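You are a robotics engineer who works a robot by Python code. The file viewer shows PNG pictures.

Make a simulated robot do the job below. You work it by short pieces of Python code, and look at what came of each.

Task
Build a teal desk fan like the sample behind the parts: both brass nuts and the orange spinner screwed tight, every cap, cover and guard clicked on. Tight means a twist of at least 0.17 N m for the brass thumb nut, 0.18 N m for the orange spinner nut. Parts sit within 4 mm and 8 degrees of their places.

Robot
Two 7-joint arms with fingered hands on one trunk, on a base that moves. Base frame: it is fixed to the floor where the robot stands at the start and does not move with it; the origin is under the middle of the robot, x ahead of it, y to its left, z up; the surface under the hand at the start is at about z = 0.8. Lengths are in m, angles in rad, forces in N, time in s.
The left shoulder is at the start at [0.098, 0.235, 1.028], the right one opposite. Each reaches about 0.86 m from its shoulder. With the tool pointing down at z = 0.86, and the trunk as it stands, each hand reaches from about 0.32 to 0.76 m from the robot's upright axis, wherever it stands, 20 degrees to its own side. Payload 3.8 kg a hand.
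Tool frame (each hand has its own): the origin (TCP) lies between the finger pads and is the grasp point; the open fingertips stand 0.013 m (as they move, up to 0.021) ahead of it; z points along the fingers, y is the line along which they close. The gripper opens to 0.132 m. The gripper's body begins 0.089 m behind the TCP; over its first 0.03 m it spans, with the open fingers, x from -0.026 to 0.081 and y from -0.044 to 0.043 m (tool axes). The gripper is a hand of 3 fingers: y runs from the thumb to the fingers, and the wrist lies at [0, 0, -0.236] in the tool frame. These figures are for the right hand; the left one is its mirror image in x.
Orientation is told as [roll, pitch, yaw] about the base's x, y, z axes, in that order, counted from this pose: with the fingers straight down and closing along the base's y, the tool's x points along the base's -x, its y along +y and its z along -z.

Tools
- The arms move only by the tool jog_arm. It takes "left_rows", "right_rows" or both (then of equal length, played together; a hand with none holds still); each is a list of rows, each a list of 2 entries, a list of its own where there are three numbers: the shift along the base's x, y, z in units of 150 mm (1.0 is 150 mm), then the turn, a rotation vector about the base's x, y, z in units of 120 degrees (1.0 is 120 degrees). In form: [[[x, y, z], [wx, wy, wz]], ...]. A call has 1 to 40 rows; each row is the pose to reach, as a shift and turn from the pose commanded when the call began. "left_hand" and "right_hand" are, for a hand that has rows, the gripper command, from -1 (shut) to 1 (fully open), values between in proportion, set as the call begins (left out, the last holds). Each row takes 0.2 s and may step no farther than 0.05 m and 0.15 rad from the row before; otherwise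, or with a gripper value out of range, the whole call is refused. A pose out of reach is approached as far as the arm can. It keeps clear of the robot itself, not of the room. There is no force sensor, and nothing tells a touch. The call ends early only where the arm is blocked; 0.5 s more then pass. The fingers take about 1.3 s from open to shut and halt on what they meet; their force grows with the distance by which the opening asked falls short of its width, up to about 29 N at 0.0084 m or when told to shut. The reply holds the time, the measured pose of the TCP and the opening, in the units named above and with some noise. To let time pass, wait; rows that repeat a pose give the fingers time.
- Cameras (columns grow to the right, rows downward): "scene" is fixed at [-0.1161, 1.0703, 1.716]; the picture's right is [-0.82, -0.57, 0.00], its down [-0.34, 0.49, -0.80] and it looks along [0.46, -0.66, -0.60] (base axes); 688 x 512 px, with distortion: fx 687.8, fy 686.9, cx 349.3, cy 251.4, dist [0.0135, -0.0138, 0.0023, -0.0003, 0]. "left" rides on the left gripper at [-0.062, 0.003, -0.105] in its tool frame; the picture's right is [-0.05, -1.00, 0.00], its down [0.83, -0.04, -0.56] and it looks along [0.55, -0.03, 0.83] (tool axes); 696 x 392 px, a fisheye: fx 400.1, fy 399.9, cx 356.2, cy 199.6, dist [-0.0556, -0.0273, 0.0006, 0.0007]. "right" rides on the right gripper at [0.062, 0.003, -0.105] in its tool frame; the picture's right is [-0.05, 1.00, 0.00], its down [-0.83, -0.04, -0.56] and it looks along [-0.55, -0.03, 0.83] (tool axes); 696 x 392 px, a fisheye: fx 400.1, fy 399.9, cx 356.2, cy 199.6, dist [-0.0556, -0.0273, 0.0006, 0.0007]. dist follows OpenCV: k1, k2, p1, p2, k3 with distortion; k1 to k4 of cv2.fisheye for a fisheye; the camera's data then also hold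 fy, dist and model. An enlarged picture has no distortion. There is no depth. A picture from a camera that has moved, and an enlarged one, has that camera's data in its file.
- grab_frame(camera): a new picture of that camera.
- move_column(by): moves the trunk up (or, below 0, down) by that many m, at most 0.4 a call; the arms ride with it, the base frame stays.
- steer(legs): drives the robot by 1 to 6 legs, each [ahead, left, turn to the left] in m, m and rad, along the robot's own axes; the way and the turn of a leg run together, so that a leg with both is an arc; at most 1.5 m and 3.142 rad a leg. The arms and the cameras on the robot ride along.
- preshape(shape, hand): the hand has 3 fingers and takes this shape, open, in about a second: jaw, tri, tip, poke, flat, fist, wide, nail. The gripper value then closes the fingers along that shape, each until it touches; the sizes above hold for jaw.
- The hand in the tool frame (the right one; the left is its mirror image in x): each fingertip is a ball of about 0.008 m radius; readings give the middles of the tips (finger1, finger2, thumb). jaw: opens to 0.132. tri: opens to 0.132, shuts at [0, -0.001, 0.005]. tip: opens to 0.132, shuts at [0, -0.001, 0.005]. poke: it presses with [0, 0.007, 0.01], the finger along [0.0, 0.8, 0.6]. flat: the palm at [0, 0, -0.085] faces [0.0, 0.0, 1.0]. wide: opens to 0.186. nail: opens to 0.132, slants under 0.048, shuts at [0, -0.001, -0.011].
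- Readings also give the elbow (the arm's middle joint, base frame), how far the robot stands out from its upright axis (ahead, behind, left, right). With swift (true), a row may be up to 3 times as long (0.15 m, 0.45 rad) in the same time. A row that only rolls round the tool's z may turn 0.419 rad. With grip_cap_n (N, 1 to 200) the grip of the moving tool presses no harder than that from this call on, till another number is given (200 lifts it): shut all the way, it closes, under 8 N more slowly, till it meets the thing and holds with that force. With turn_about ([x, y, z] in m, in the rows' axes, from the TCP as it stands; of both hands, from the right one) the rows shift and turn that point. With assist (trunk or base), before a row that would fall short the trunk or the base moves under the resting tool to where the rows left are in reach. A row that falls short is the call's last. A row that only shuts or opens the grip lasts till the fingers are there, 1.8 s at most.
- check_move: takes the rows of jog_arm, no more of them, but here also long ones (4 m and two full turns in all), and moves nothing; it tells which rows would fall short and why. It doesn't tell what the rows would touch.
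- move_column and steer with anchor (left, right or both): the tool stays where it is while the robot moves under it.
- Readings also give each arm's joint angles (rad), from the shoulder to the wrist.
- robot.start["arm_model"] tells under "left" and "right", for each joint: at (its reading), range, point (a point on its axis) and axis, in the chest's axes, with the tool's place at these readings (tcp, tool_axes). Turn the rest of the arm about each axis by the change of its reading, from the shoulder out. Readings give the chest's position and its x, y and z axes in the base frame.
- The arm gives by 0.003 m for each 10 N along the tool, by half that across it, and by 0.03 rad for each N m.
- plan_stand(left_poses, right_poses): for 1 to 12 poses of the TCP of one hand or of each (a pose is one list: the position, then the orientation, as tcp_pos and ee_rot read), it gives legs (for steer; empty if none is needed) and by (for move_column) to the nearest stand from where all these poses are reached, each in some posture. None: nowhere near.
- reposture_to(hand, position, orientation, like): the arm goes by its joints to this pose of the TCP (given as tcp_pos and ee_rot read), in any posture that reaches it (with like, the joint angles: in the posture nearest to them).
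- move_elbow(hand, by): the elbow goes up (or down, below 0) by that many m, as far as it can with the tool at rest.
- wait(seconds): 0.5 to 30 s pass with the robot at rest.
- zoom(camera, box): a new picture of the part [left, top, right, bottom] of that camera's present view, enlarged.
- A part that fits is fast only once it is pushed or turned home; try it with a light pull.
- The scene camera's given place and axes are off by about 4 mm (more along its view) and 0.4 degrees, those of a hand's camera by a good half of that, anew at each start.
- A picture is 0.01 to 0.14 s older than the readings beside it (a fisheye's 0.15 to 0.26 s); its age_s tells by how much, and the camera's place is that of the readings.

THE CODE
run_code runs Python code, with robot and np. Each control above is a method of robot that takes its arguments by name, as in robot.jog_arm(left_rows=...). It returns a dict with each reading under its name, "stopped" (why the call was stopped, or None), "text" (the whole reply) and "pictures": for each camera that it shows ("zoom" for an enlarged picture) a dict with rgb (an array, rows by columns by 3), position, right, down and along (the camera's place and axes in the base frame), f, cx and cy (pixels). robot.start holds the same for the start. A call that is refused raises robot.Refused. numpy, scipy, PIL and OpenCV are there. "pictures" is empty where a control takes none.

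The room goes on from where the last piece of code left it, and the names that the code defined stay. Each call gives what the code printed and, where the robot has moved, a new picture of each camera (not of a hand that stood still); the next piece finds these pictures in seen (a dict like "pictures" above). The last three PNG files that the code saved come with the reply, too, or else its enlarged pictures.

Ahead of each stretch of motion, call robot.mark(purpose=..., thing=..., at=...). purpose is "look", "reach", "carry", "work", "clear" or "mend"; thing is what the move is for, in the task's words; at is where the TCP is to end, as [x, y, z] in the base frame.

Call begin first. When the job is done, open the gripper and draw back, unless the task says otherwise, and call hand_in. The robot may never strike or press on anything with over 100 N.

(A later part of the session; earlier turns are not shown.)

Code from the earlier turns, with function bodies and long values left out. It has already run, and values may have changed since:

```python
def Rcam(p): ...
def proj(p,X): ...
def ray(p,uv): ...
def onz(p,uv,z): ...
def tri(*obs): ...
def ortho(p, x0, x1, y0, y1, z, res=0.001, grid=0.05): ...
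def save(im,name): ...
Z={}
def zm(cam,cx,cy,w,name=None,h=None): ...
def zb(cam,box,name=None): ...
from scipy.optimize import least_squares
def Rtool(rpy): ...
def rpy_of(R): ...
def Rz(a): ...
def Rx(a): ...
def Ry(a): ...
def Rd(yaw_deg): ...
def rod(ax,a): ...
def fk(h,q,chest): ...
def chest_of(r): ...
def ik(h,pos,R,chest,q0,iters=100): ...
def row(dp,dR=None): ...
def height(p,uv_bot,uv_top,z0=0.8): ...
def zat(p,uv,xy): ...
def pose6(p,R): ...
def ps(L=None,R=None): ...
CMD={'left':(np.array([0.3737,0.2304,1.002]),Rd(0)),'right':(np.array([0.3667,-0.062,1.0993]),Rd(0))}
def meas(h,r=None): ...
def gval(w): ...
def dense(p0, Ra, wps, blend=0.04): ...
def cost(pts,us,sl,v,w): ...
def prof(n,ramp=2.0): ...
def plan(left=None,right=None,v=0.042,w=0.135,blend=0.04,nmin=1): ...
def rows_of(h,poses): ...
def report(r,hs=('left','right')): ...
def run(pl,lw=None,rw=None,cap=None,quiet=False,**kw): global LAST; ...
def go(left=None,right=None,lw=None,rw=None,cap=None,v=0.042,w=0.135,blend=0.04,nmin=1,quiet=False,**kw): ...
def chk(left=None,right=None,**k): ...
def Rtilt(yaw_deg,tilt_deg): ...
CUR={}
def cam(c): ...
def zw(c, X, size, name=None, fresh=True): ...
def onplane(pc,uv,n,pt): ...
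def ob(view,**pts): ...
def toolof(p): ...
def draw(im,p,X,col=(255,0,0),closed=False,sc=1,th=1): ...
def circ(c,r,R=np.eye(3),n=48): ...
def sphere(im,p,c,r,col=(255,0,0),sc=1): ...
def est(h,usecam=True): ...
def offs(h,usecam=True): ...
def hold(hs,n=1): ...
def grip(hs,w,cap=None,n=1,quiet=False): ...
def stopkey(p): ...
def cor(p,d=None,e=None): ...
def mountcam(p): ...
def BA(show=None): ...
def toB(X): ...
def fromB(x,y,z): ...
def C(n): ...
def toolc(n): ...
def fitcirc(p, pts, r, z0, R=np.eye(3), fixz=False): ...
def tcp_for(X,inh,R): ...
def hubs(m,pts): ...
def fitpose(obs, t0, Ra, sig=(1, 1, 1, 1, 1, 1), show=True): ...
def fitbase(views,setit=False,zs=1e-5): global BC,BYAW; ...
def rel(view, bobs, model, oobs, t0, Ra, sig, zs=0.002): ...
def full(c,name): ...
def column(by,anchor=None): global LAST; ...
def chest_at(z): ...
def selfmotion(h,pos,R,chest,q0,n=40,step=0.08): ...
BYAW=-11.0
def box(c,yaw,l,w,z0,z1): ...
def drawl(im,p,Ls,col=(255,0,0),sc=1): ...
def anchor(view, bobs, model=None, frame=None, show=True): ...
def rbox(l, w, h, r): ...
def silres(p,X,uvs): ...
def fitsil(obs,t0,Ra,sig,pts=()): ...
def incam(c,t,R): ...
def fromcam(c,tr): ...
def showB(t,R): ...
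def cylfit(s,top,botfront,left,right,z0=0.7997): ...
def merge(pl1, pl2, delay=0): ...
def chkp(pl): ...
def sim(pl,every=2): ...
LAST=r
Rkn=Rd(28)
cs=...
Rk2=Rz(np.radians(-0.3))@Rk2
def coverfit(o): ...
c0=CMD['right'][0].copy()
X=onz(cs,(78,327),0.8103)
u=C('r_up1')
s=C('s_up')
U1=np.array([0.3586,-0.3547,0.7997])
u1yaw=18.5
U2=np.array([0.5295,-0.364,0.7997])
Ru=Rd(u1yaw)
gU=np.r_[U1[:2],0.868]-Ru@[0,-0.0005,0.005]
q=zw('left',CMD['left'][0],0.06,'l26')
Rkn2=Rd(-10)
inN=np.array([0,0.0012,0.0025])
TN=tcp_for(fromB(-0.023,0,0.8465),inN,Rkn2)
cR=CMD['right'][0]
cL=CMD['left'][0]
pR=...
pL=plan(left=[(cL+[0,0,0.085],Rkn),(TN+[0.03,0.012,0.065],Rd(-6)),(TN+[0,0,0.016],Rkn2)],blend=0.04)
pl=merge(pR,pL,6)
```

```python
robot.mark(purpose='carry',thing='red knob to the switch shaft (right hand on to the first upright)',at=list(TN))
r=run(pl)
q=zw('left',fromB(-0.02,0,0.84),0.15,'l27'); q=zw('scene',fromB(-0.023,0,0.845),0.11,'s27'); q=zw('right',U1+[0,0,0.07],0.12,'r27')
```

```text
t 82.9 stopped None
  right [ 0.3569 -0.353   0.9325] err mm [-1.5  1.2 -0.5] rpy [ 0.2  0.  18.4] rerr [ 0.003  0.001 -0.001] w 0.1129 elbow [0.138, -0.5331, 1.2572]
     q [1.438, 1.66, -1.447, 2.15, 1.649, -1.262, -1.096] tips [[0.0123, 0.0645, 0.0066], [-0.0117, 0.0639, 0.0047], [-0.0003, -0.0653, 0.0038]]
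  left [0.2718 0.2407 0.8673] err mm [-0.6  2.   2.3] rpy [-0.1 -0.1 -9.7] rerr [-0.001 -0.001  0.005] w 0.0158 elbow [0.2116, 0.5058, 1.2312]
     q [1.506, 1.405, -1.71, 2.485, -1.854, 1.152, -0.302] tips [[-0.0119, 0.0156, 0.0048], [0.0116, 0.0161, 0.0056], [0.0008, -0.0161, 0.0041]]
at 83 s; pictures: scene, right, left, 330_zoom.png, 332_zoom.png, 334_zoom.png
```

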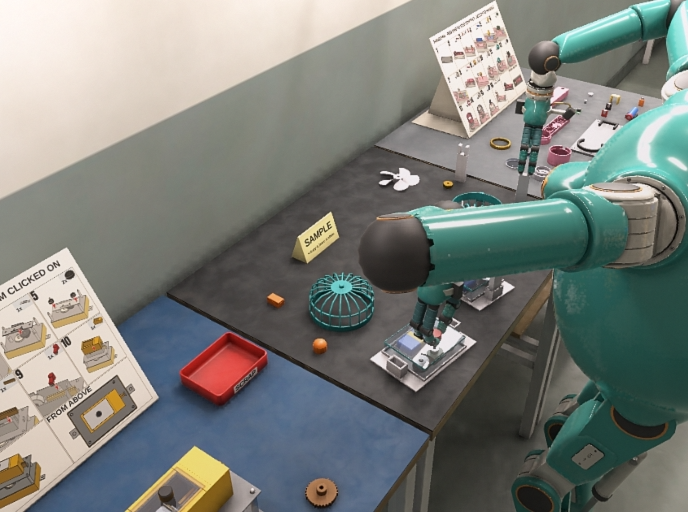

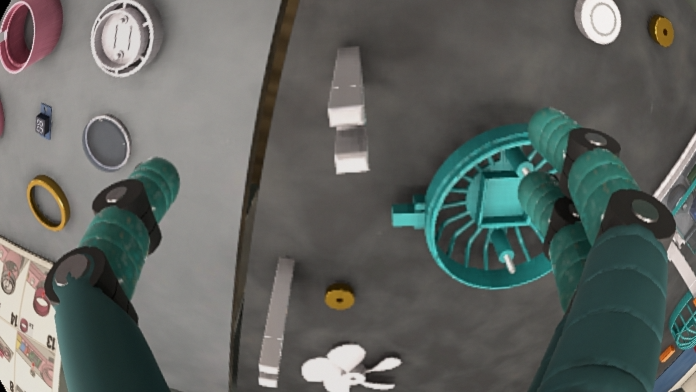

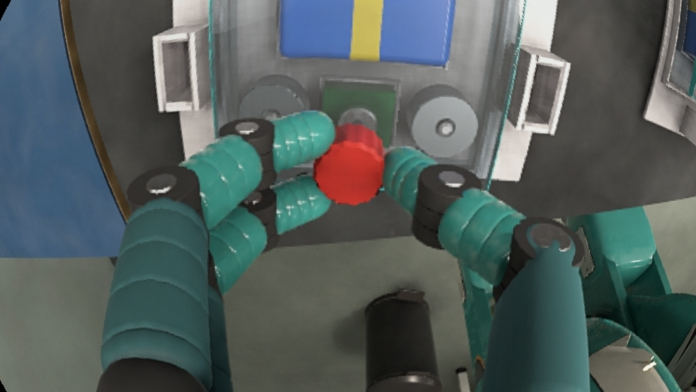

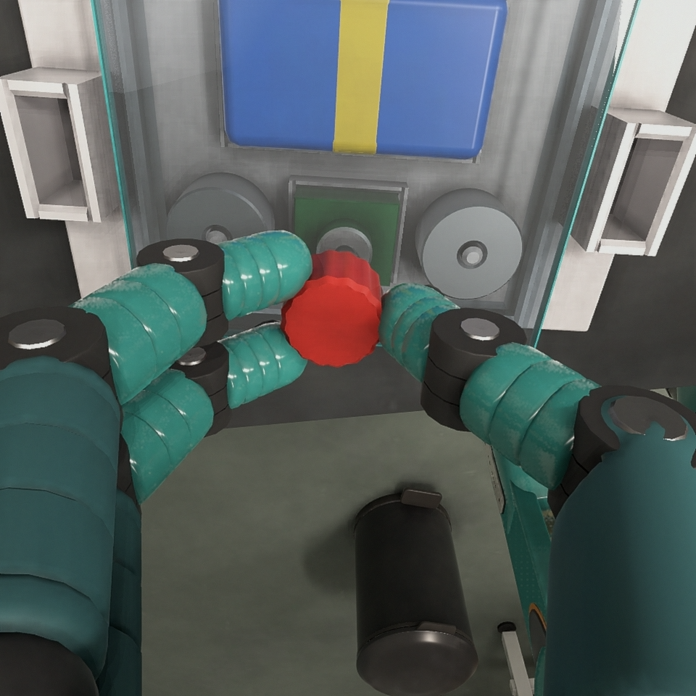

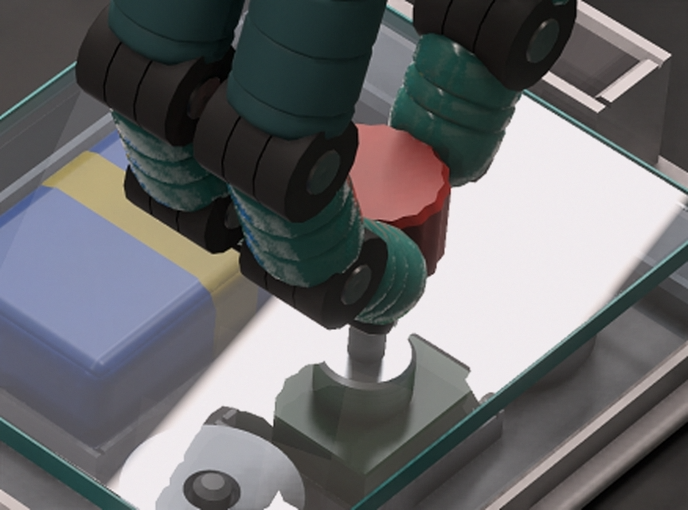

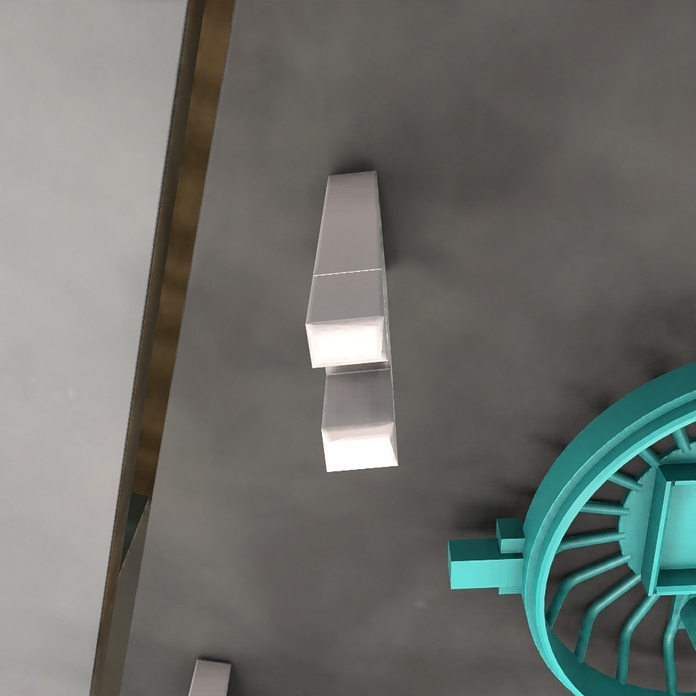

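```python
cl=anchor('l27',dict(pegR=(472,256),pegL=(216,237),pk1=(289,181),pk2=(409,187),sLd=(76,84),sLc=(101,219),sLb=(27,217),sRd=(626,123),sRc=(592,253),sRb=(653,256)))
m=cor(mountcam(Z['l26']),e=np.zeros(6)); X=onplane(m,(320,360),np.array([0,0,1.]),[0,0,0.0025]); print('in hand',X,np.linalg.norm(onplane(m,(433,361),np.array([0,0,1.]),[0,0,0.0025])-X))
def heldpt(view_cam,viewname,Xt):
    m=cor(mountcam(Z[viewname]),e=np.zeros(6)); return view_cam['position']+Rcam(view_cam).T@(Rcam(m)@(np.array(Xt)-m['position']))
inN=X; top=heldpt(cl,'l27',inN); bot=heldpt(cl,'l27',inN+[0,0,0.0134]); print(toB(top)*1000,toB(bot)*1000,proj(cl,top))
cs=anchor('s27',dict(pegL=(211,484),sRb=(671,57),sRc=(601,112),pk4=(503,418)))
im=Z['s27']['rgb'].copy(); draw(im,cs,circ(top,0.0115),(0,255,0)); draw(im,cs,circ(bot,0.012),(0,255,0)); draw(im,cs,circ(fromB(-0.023,0,0.824),0.0078),(255,0,0)); save(im,'a.png')
u=C('r27'); print('U1 foot',onz(u,(328,176),0.7997),onz(u,(376,171),0.7997),'slot',onz(u,(314,275),0.88),onz(u,(382,269),0.88),'top',onz(u,(347,347),0.908),onz(u,(361,451),0.908))
im=u['rgb'].copy(); drawl(im,u,box(U1,u1yaw,0.026,0.012,0.7997,0.88)+box(U1,u1yaw,0.026,0.012,0.88,0.905)); save(im,'b.png')
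zw('right',U2+[0,0,0.05],0.2,'r27_u2'); save(Z['r27_u2']['rgb'],'c.png')
```

```text
l27 anchor [ 0.4  0.1 -1.7  0.6 -0.6  8.3] res [1, 0, 0, 3, 1, -3, -1, -1, 1, -1, 0, 2, 0, -1, 2, 0, -6, -1, 2, 0]
in hand [0.0018 0.0022 0.0025] 0.010847255556358513
[-25.1479   2.9843 862.3409] [-25.1108   2.986  848.9415] [[332.6942 325.2845]]
s27 anchor [ 1.1 -0.5 -0.6  0.2  0.1 10.3] res [0, 1, 2, 0, -3, 3, 1, -3]
U1 foot [ 0.3483 -0.3629  0.7997] [ 0.344  -0.3517  0.7997] slot [ 0.3476 -0.3626  0.88  ] [ 0.3434 -0.3515  0.88  ] top [ 0.3477 -0.3561  0.908 ] [ 0.3639 -0.3495  0.908 ]
at 83 s; pictures: a.png, b.png, c.png
```

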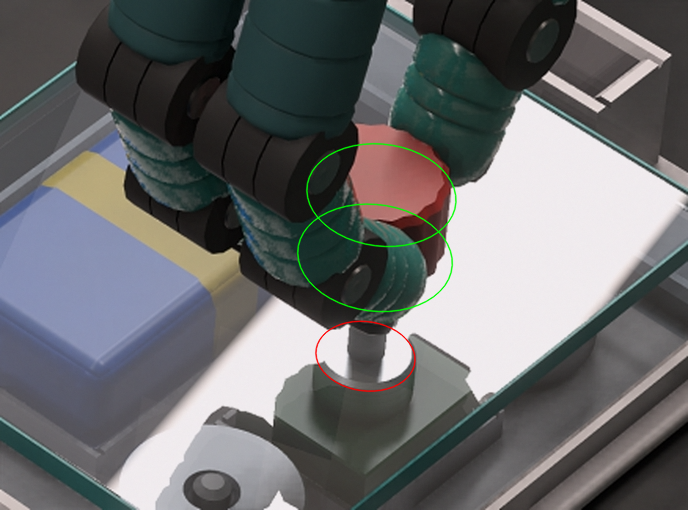

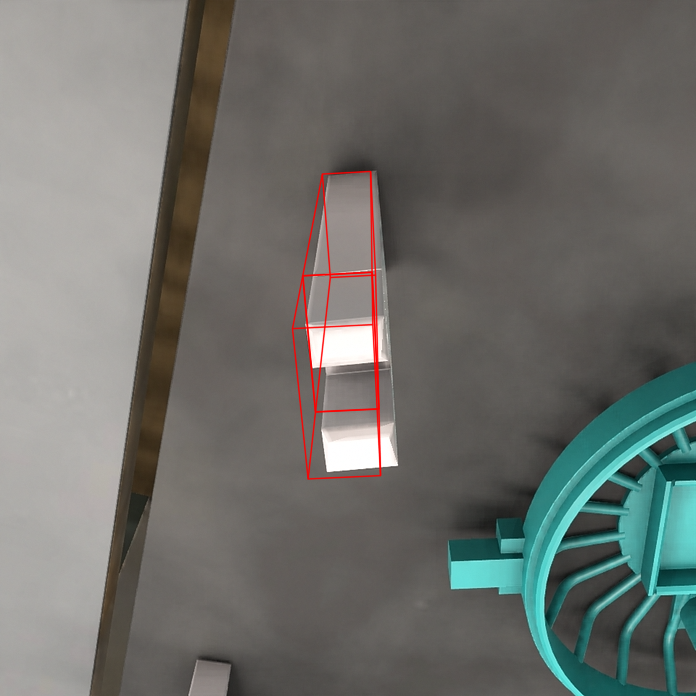

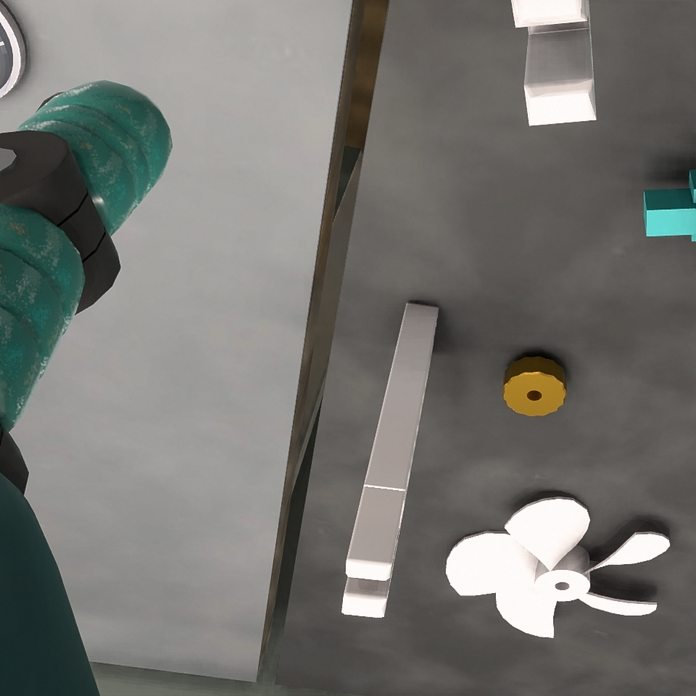

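```python
def fitcircle(obs,c0,r0,fixr=False,n=np.array([0,0,1.]),zsig=1):
    def f(x):
        c=x[:3]; r=r0 if fixr else x[3]; out=[]
        for p,uvs in obs:
            k=p['f']/np.linalg.norm(c-p['position'])
            out+=[(np.linalg.norm(onplane(p,uv,n,c)-c)-r)*k for uv in uvs]
        return np.r_[out,(x[2]-c0[2])/zsig,(x[3]-r0)*1e-3]
    s=least_squares(f,np.r_[c0,r0],x_scale=0.001); print('circle',s.x,'base mm',np.round(toB(s.x[:3])*1000,1),'res',np.round(s.fun[:-2]).astype(int).tolist()); return s.x
c26=dict(Z['l26']); m=cor(mountcam(Z['l26']),e=np.zeros(6))
def samecam(anch,viewname,other):
    # the anchored camera pose with the intrinsics of another zoom from the same hand camera (for things that ride with the hand)
    q=dict(Z[other]); 
    for k in('position','right','down','along'): q[k]=anch[k]
    return q
print(Rcam(Z['l27'])-Rcam(CUR['left']))
x=fitcircle([(samecam(cl,'l27','l26'),[(207,365),(433,361),(320,263),(335,459),(240,290),(400,290),(240,425),(410,425)]),(cs,[(365,125),(400,129),(428,150),(442,178),(428,207),(395,220),(370,219)])],top,0.011)
```

```text
[[0. 0. 0.]
 [0. 0. 0.]
 [0. 0. 0.]]
circle [0.2725 0.2428 0.8658 0.0106] base mm [-23.6   2.9 865.8] res [1, -2, -1, 1, 1, 0, -3, 2, 1, 2, -3, -2, 1, 2, 0]
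at 83 s; pictures: none, as the robot has not moved
```

```python
heldN=incam(cl,x[:3],np.eye(3))
U1=np.array([0.3576,-0.3523,0.7997]); u1yaw=21; Ru=Rd(u1yaw); gU=np.r_[U1[:2],0.868]-Ru@[0,-0.0005,0.005]
p0=est('left')[0]
robot.mark(purpose='reach',thing='first upright (left hand lines the knob up)',at=list(gU))
r=go(left=[(CMD['left'][0]+Rz(np.radians(BYAW))@[0.0003,-0.0027,-0.0075],Rkn2)],right=[(gU+[0.0005,-0.0008,0],Ru)],rw=0.032,v=0.015)
print(est('left')[0]-p0,est('right')[0]-gU)
q=zw('left',fromB(-0.015,0,0.83),0.16,'l28'); q=zw('scene',fromB(-0.023,0,0.845),0.11,'s28'); q=zw('right',U1+[0,0,0.06],0.12,'r28')
```

```text
t 84.7 stopped None
  left [0.2703 0.2369 0.8602] err mm [-1.9  0.9  2.7] rpy [-0.1 -0.1 -9.9] rerr [-0.001 -0.001  0.003] w 0.0158 elbow [0.2155, 0.4983, 1.2285]
     q [1.482, 1.37, -1.719, 2.473, -1.883, 1.147, -0.276] tips [[-0.0119, 0.0156, 0.0048], [0.0116, 0.0161, 0.0056], [0.0008, -0.0161, 0.0041]]
  right [ 0.3582 -0.3525  0.872 ] err mm [ 0.3  0.1 -1. ] rpy [ 0.   0.2 20.7] rerr [-0.001  0.004 -0.005] w 0.0332 elbow [0.1569, -0.5309, 1.2356]
     q [1.354, 1.573, -1.538, 2.1, 1.531, -1.136, -1.107] tips [[0.0124, 0.0213, 0.0049], [-0.0117, 0.0218, 0.0048], [-0.0006, -0.0254, 0.0039]]
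[-0.0018 -0.0042 -0.0072] [ 0.0013 -0.0011 -0.0001]
at 85 s; pictures: scene, right, left, 343_zoom.png, 345_zoom.png, 347_zoom.png
```

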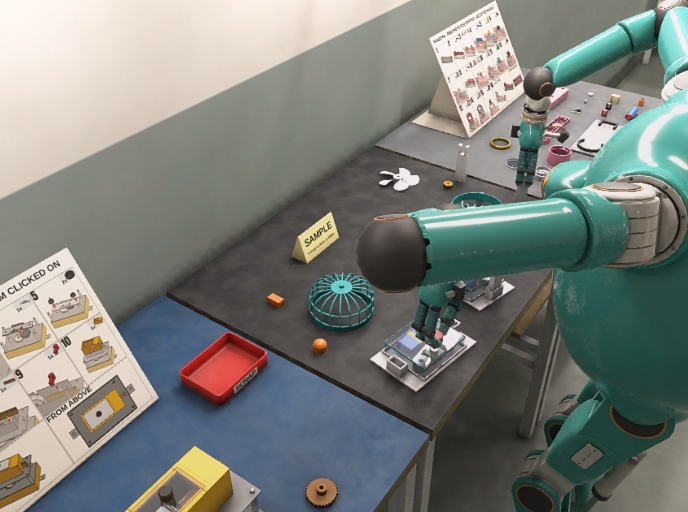

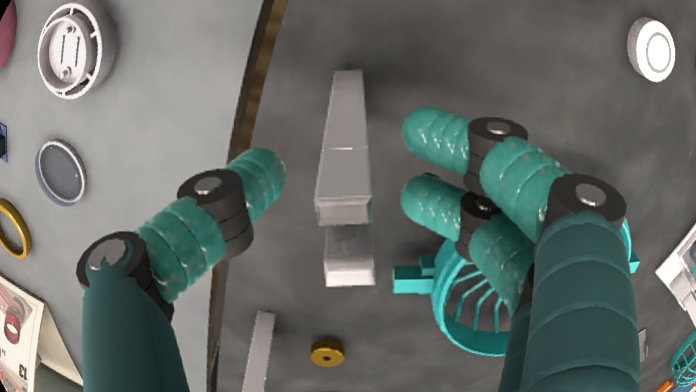

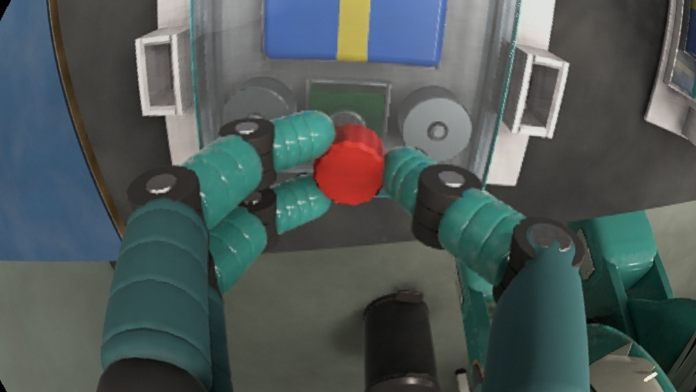

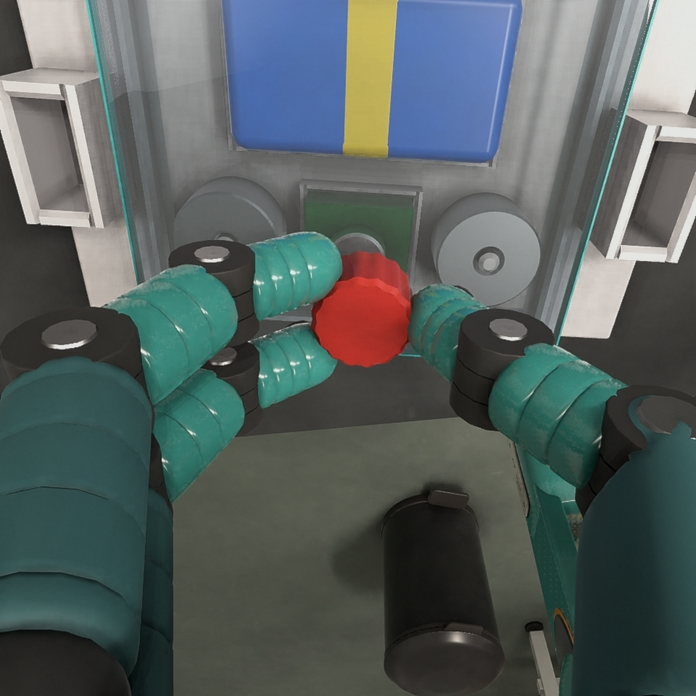

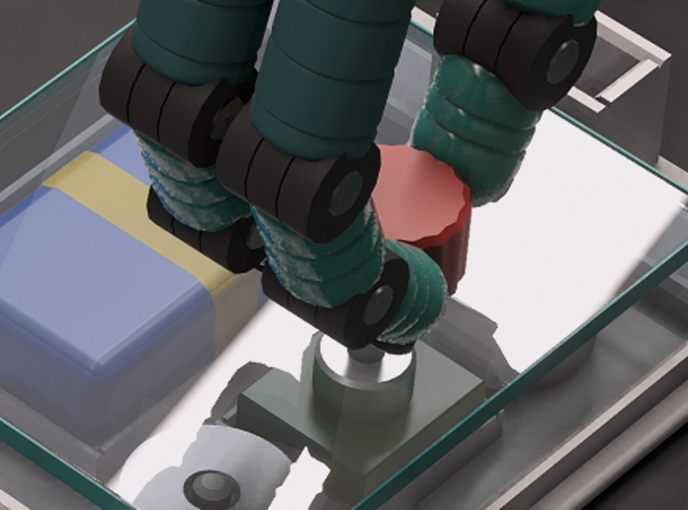

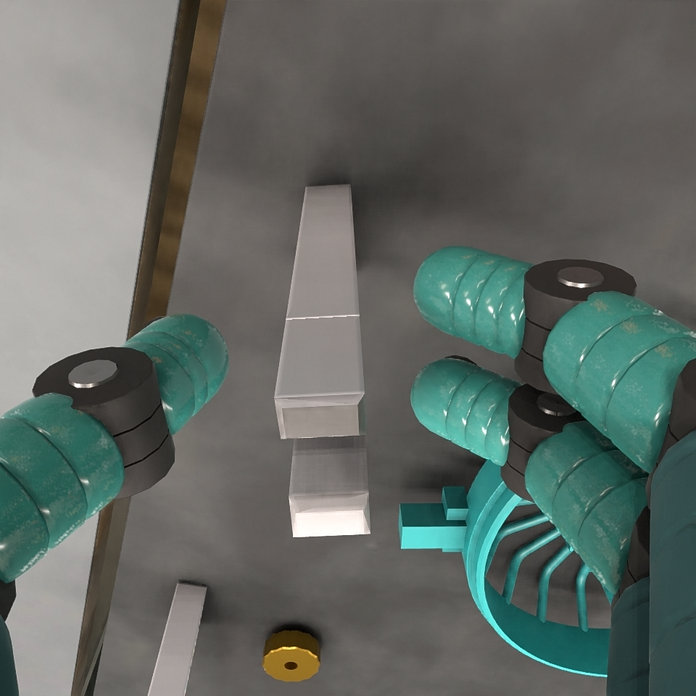

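```python
cl=anchor('l28',dict(pegR=(487,262),pk1=(299,184),pk2=(423,190),sLd=(72,85),sLc=(97,228),sLb=(21,224),sRd=(645,124),sRc=(609,260),sRb=(674,263)))
t,_=fromcam(cl,heldN); print(toB(t)*1000)
x=fitcircle([(samecam(cl,'l28','l26'),[(207,365),(433,361),(320,263),(335,459),(240,290),(400,290),(240,425),(410,425)]),(cs,[(386,145),(421,149),(449,170),(463,198),(449,227),(416,240),(391,239)])],t,0.011)
u=C('r28'); t,R=toolc('r28')
for uv,z in[((306,187),0.7997),((351,184),0.7997),((286,320),0.88),((360,316),0.88)]: print(R.T@(onz(u,uv,z)-t))
print(tri((C('r27'),(314,275)),(u,(286,320))),tri((C('r27'),(382,269)),(u,(360,316)),(C('r_up1'),(319,353))),tri((C('r27'),(327,471)),(u,(293,537))))
```

```text
l28 anchor [ 0.4 -0.2 -1.3 -2.  -0.8  4.9] res [1, 1, -1, -1, -2, 1, -2, -1, 3, 0, 1, 0, 2, 0, -5, -1, 2, 0]
[-24.7409  -2.3735 858.1514]
circle [0.2708 0.2378 0.8586 0.0105] base mm [-24.4  -2.3 858.6] res [1, -2, -1, 1, 1, 0, -3, 2, 1, 2, -4, -2, 1, 2, 0]
[ 0.0129 -0.0063  0.0739]
[0.0131 0.0059 0.0739]
[ 0.0134 -0.006  -0.0064]
[ 0.0135  0.0062 -0.0064]
(array([ 0.3468, -0.3634,  0.8829]), array([0.0007, 0.0007])) (array([ 0.3438, -0.3521,  0.8803]), array([0.0007, 0.0005, 0.0003])) (array([ 0.371 , -0.3542,  0.9046]), array([0.0007, 0.0007]))
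at 85 s; pictures: none, as the robot has not moved
```

```python
r=grip(['right'],0,cap=15)
p0=est('left')[0]
robot.mark(purpose='carry',thing='red knob onto the switch shaft',at=list(TN))
r=run({'left':[(CMD['left'][0]+Rz(np.radians(BYAW))@[0.0012,0.0018,-0.001],Rkn2)]*2})
print(est('left')[0]-p0)
q=zw('left',fromB(-0.015,0,0.83),0.16,'l29'); q=zw('scene',fromB(-0.023,0,0.845),0.11,'s29'); q=zw('right',U1+[0,0,0.06],0.12,'r29')
```

```text
t 86.0 stopped None
  right [ 0.3583 -0.3526  0.872 ] err mm [ 0.4  0.  -1. ] rpy [ 0.1  0.2 20.7] rerr [ 0.     0.004 -0.005] w 0.0081 elbow [0.1569, -0.5309, 1.2356]
     q [1.354, 1.573, -1.538, 2.1, 1.531, -1.136, -1.107] tips [[0.0118, 0.0104, 0.0052], [-0.0115, 0.0104, 0.0052], [-0.0004, -0.0141, 0.0046]]
t 86.6 stopped None
  left [0.2726 0.2384 0.8584] err mm [-1.1  0.9  1.9] rpy [-0.1 -0.1 -9.9] rerr [-0.001 -0.001  0.003] w 0.0154 elbow [0.2134, 0.5021, 1.2264]
     q [1.48, 1.372, -1.719, 2.466, -1.881, 1.145, -0.284] tips [[-0.0122, 0.0162, 0.0053], [0.0116, 0.0161, 0.0056], [0.0008, -0.0161, 0.0041]]
[ 0.0016  0.0012 -0.0014]
at 87 s; pictures: scene, right, 354_zoom.png, 356_zoom.png, 358_zoom.png
```

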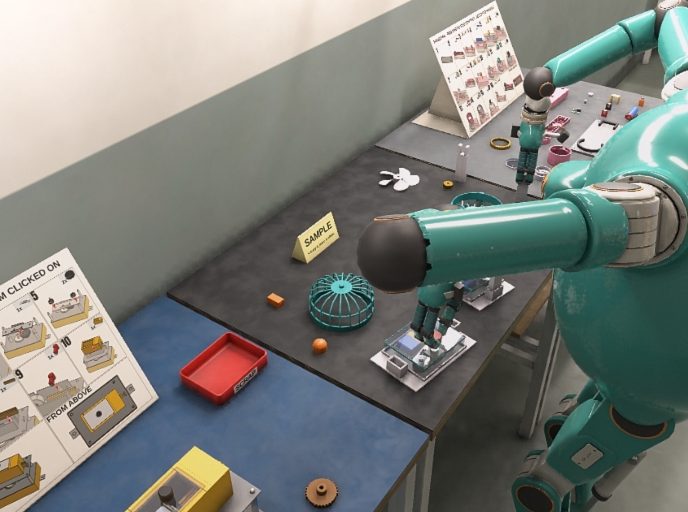

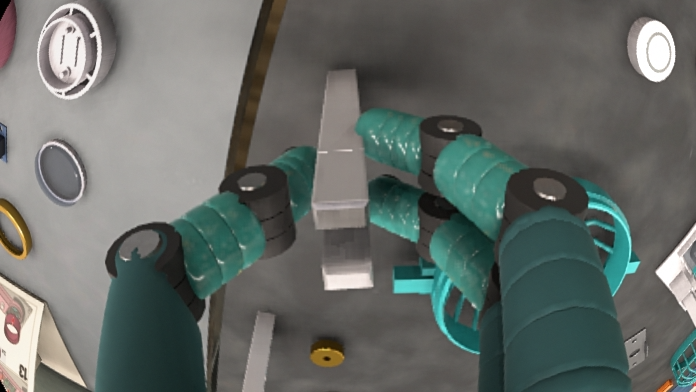

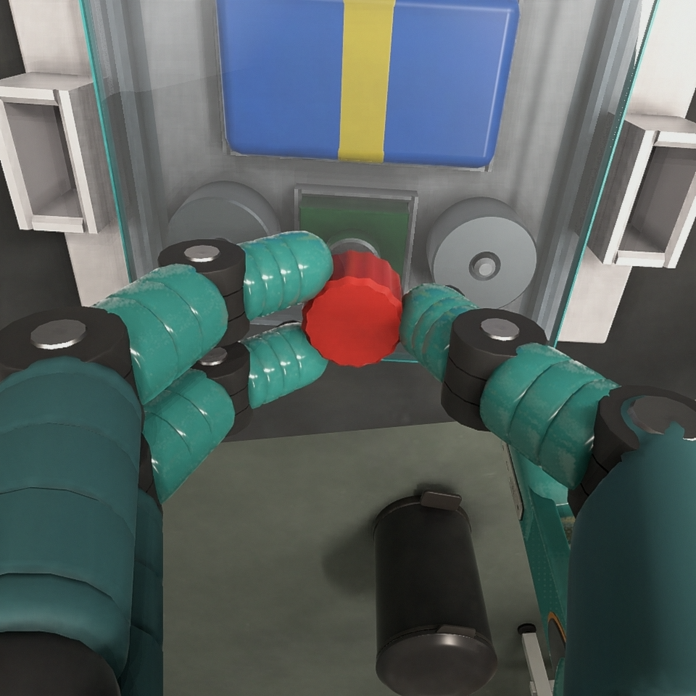

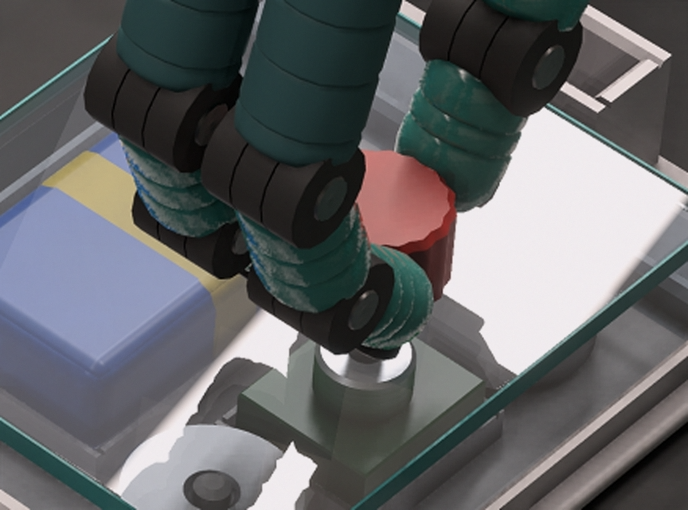

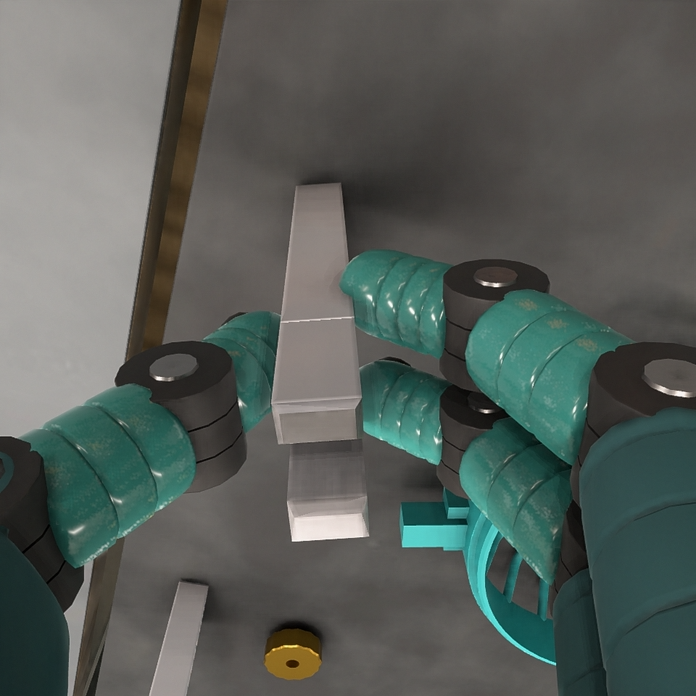

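```python
c=CMD['left'][0]+[0,0.0004,0]; p0=est('left')[0]
r=run({'left':[(c+[0,0,-dz],Rkn2) for dz in(0.002,0.004,0.006,0.008,0.009)]},lw=0,cap=22)
print(est('left')[0]-p0)
q=zw('left',fromB(-0.015,0,0.83),0.16,'l30'); q=zw('scene',fromB(-0.023,0,0.845),0.11,'s30')
```

```text
t 87.8 stopped None
  left [0.2719 0.2389 0.8488] err mm [-1.8  1.   1.3] rpy [-0.1 -0.1 -9.7] rerr [-0.001 -0.001  0.005] w 0.0149 elbow [0.2141, 0.5007, 1.2211]
     q [1.456, 1.36, -1.728, 2.454, -1.913, 1.134, -0.278] tips [[-0.0121, 0.015, 0.0066], [0.012, 0.0159, 0.0049], [-0.0004, -0.0147, 0.0031]]
[ 0.0001  0.0007 -0.0091]
at 88 s; pictures: scene, left, 364_zoom.png, 366_zoom.png
```

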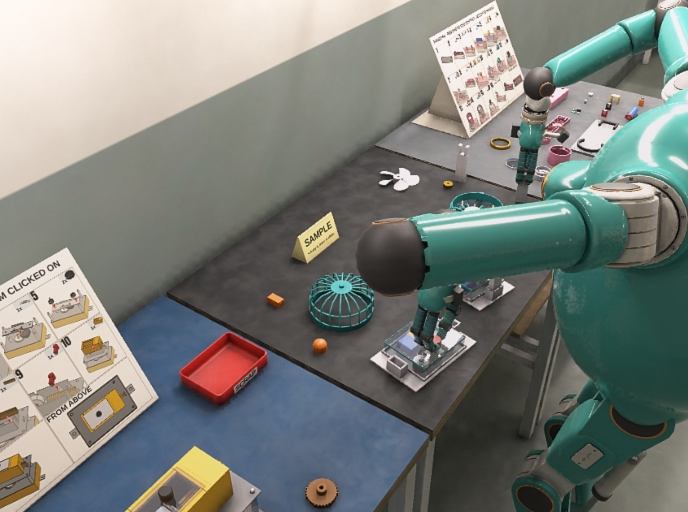

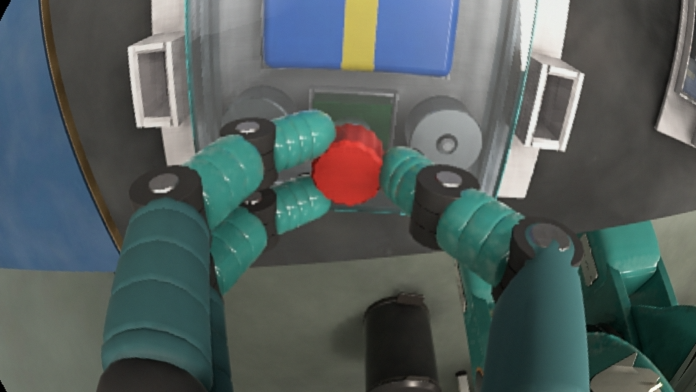

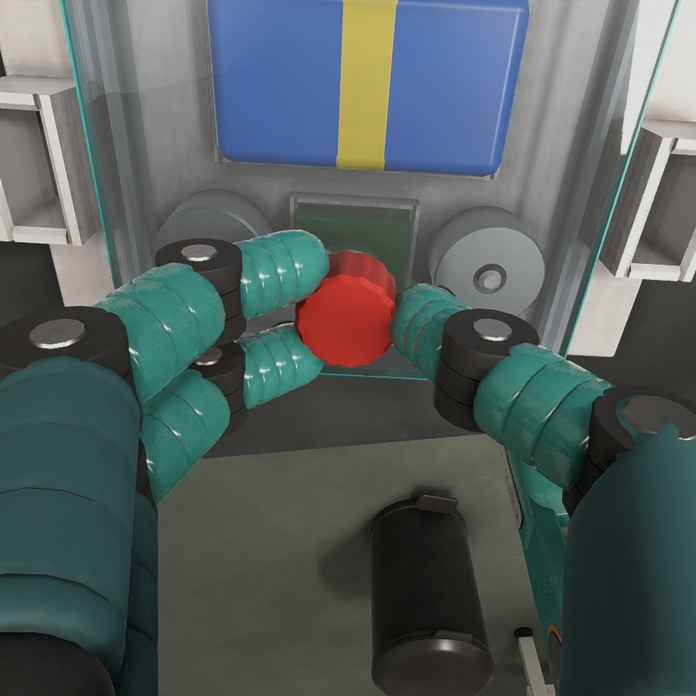

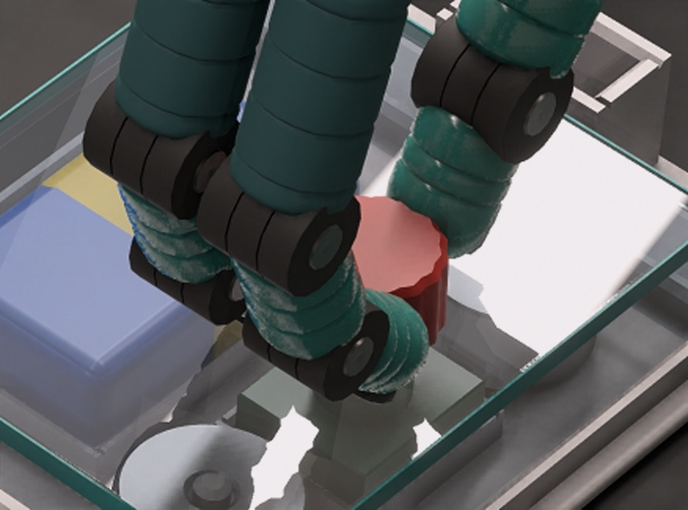

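```python
c0=CMD['left'][0].copy(); robot.mark(purpose='work',thing='red knob: press home',at=list(c0-[0,0,0.002]))
r=run({'left':[(c0+[0,0,-dz],Rkn2) for dz in(0.002,0.004,0.006,0.0065)]})
q=zw('scene',fromB(-0.023,0,0.845),0.11,'s31')
```

```text
t 88.8 stopped None
  left [0.2721 0.2388 0.8475] err mm [-1.6  0.9  6.5] rpy [ 0.2 -0.2 -9.7] rerr [ 0.003 -0.004  0.005] w 0.0158 elbow [0.216, 0.4966, 1.2162]
     q [1.449, 1.353, -1.728, 2.45, -1.925, 1.138, -0.271] tips [[-0.0122, 0.0148, 0.0046], [0.012, 0.0159, 0.0049], [-0.0004, -0.0147, 0.0031]]
at 89 s; pictures: scene, 370_zoom.png
```

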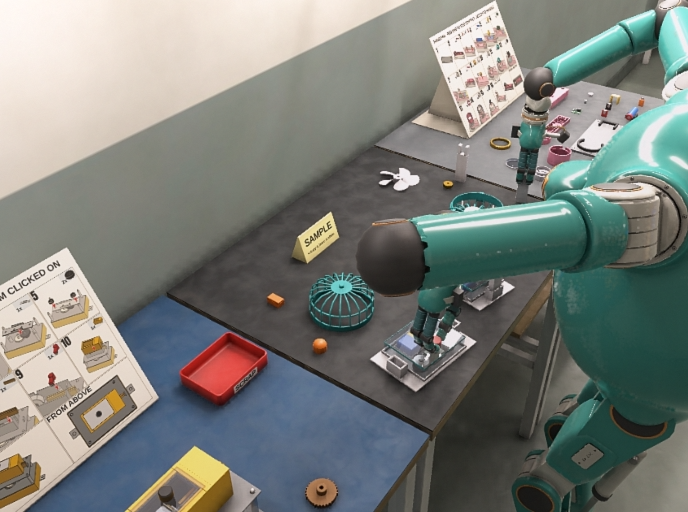

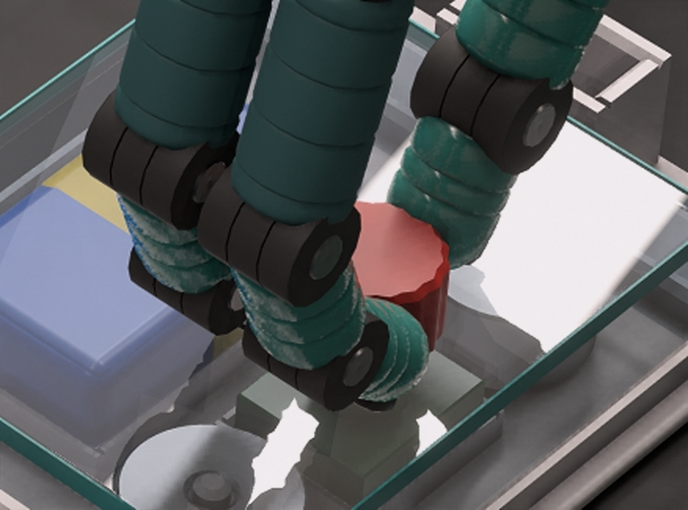

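```python
robot.mark(purpose='work',thing='red knob: light pull to check',at=list(c0+[0,0,0.003]))
r=run({'left':[(c0+[0,0,dz],Rkn2) for dz in(-0.002,0.002,0.003)]})
q=zw('scene',fromB(-0.023,0,0.845),0.11,'s32')
save(np.hstack([Z['s31']['rgb'][150:500,150:550],Z['s32']['rgb'][150:500,150:550]]),'a.png')
```

```text
t 89.7 stopped None
  left [0.2726 0.2397 0.8507] err mm [-1.1  1.8  0.2] rpy [-0.1  0.  -9.9] rerr [-0.001  0.     0.003] w 0.0155 elbow [0.2115, 0.4987, 1.2213]
     q [1.456, 1.368, -1.721, 2.456, -1.902, 1.136, -0.29] tips [[-0.0122, 0.0148, 0.0046], [0.012, 0.0159, 0.0049], [-0.0004, -0.0147, 0.0031]]
at 90 s; pictures: scene, left, a.png
```

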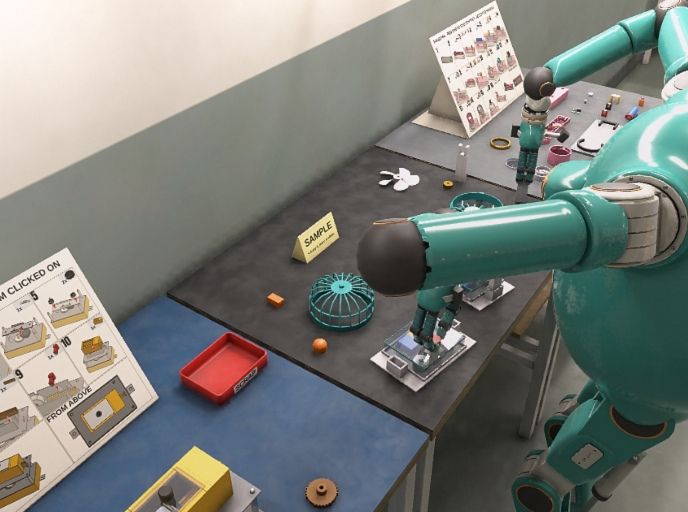

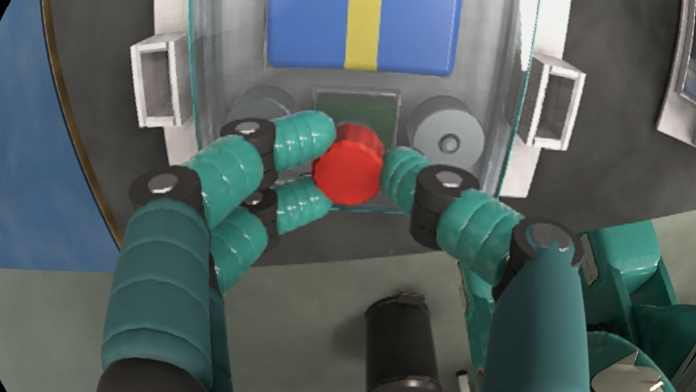

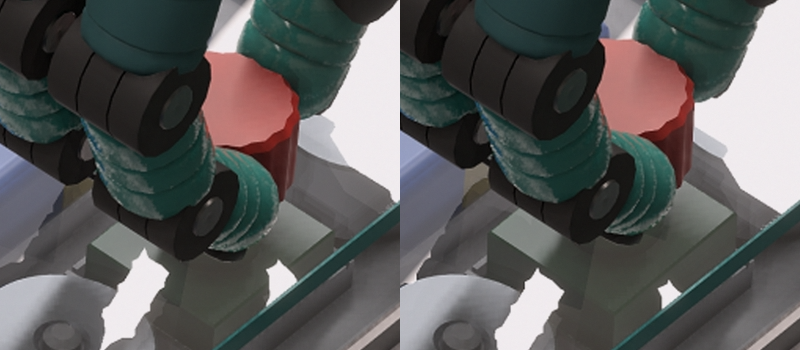

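```python
r=run({'left':[(c0+[0,0,dz],Rkn2) for dz in(0.0005,-0.0015)]},quiet=True)
robot.mark(purpose='clear',thing='red knob',at=[0.45,0.44,0.92])
r=grip(['left'],0.04,quiet=True)
Ru2=Rd(BYAW); TU=fromB(0,0.0758,0.8045)+[0,0,0.0725]+Ru2@[0,0.002,0]
cR=CMD['right'][0]; cL=CMD['left'][0]
pL=plan(left=[(cL+[0,0,0.075],Rkn2),((0.45,0.44,0.925),Rd(40))],blend=0.05)
pR=plan(right=[(cR+[0,0,0.10],Ru),((0.44,-0.17,1.02),Rd(14)),((0.45,0.06,1.03),Rd(3)),(TU+[0.01,-0.015,0.11],Ru2),(TU+[0,0,0.04],Ru2)],blend=0.07)
pl=merge(pL,pR,0); sim(pl,3); chkp(pl)
```

```text
0  l [0.274 0.238 0.856] el [0.22 0.5  1.23] e0 r [ 0.358 -0.353  0.883] el [ 0.15 -0.53  1.24] e0 gap 0.48
3  l [0.3   0.269 0.921] el [0.17 0.52 1.27] e0 r [ 0.374 -0.316  0.979] el [ 0.16 -0.52  1.26] e0 gap 0.47
6  l [0.375 0.354 0.923] el [0.15 0.53 1.27] e0 r [ 0.421 -0.21   1.009] el [ 0.26 -0.46  1.26] e0 gap 0.47
9  l [0.444 0.433 0.925] el [0.17 0.52 1.26] e0 r [ 0.443 -0.093  1.023] el [ 0.32 -0.36  1.27] e0 gap 0.47
12  l [0.45  0.44  0.925] el [0.18 0.52 1.26] e0 r [0.446 0.027 1.028] el [ 0.35 -0.25  1.27] e0 gap 0.41
15  l [0.45  0.44  0.925] el [0.18 0.52 1.26] e0 r [0.406 0.139 1.016] el [ 0.34 -0.15  1.26] e0 gap 0.30
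18  l [0.45  0.44  0.925] el [0.18 0.52 1.26] e0 r [0.349 0.243 0.997] el [ 0.29 -0.05  1.25] e0 gap 0.22
21  l [0.45  0.44  0.925] el [0.18 0.52 1.26] e0 r [0.309 0.307 0.927] el [0.23 0.02 1.21] e5 gap 0.17
22  l [0.45  0.44  0.925] el [0.18 0.52 1.26] e0 r [0.307 0.307 0.918] el [0.23 0.02 1.21] e7 gap 0.17
{'left': [1.6, 1.54, -1.69, 1.64, -1.34, 1.22, -0.49], 'right': [2.08, -0.4, -1.57, 0.65, 1.97, -1.34, 0.01]}
23 rows: right hand would fall short: row 22, 23 (row 22: joint 2 at its end (1 is at the shoulder); short by 0.006 m and 0.0 rad; the last pose is in reach with the trunk moved by -0.2 m; with assist the robot looks for a place from which the rows are in reach)
left fingertips at the last pose, as now bent (base frame): [[0.44, 0.47, 0.921], [0.422, 0.455, 0.922], [0.468, 0.419, 0.923]]
right fingertips at the last pose, as now bent (base frame): [[0.299, 0.325, 0.912], [0.323, 0.321, 0.912], [0.307, 0.3, 0.913]]
at 92 s; pictures: scene, left
```

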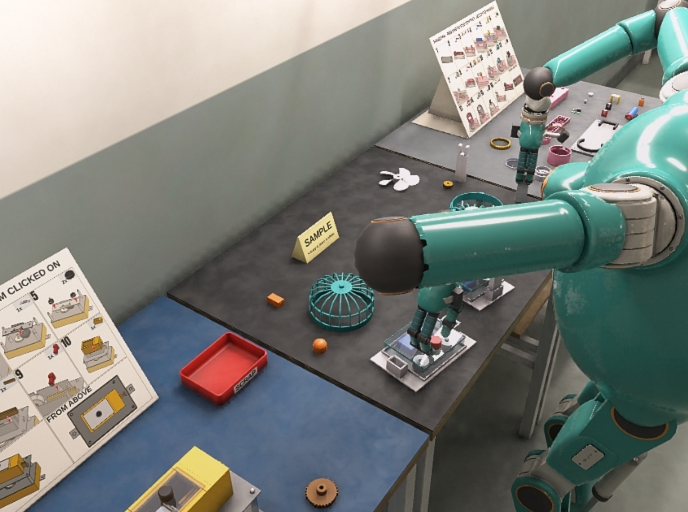

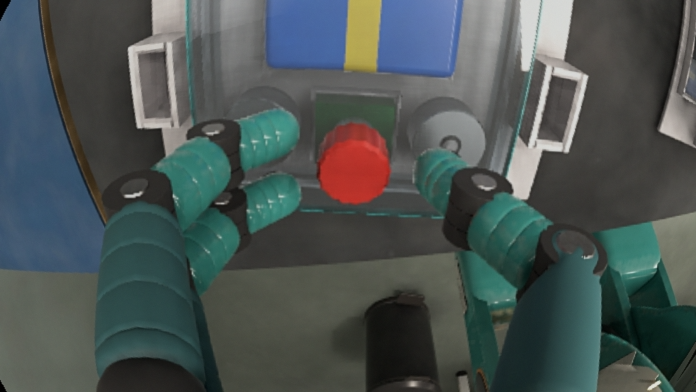

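```python
full('left','l33'); full('scene','s33')
print('bin foot',onz(C('l33'),(396,300),0.0),onz(C('l33'),(366,312),0.0),onz(C('l33'),(428,312),0.0))
print('leg foot',onz(C('s33'),(527,435),0.0))
for P in [TU+[0,0,0.04],TU-[0,0,0.008]]:
    S=selfmotion('right',P,Ru2,chest_of(LAST),[2.08,-0.3,-1.57,0.65,1.97,-1.34,0.01]); print([(np.round(s[1],2).tolist(),round(float(s[2]),2)) for s in S[::3]])
zb('scene',[380,330,688,512]); zb('left',[330,180,696,392]); zb('right',[300,0,696,392])
```

```text
bin foot [-0.7433  0.2168 -0.    ] [-0.7957  0.3301  0.    ] [-0.8317  0.1002  0.    ]
leg foot [ 0.2153 -0.3613  0.    ]
[]
[]
at 92 s; pictures: 382_zoom.png, 383_zoom.png, 384_zoom.png
```

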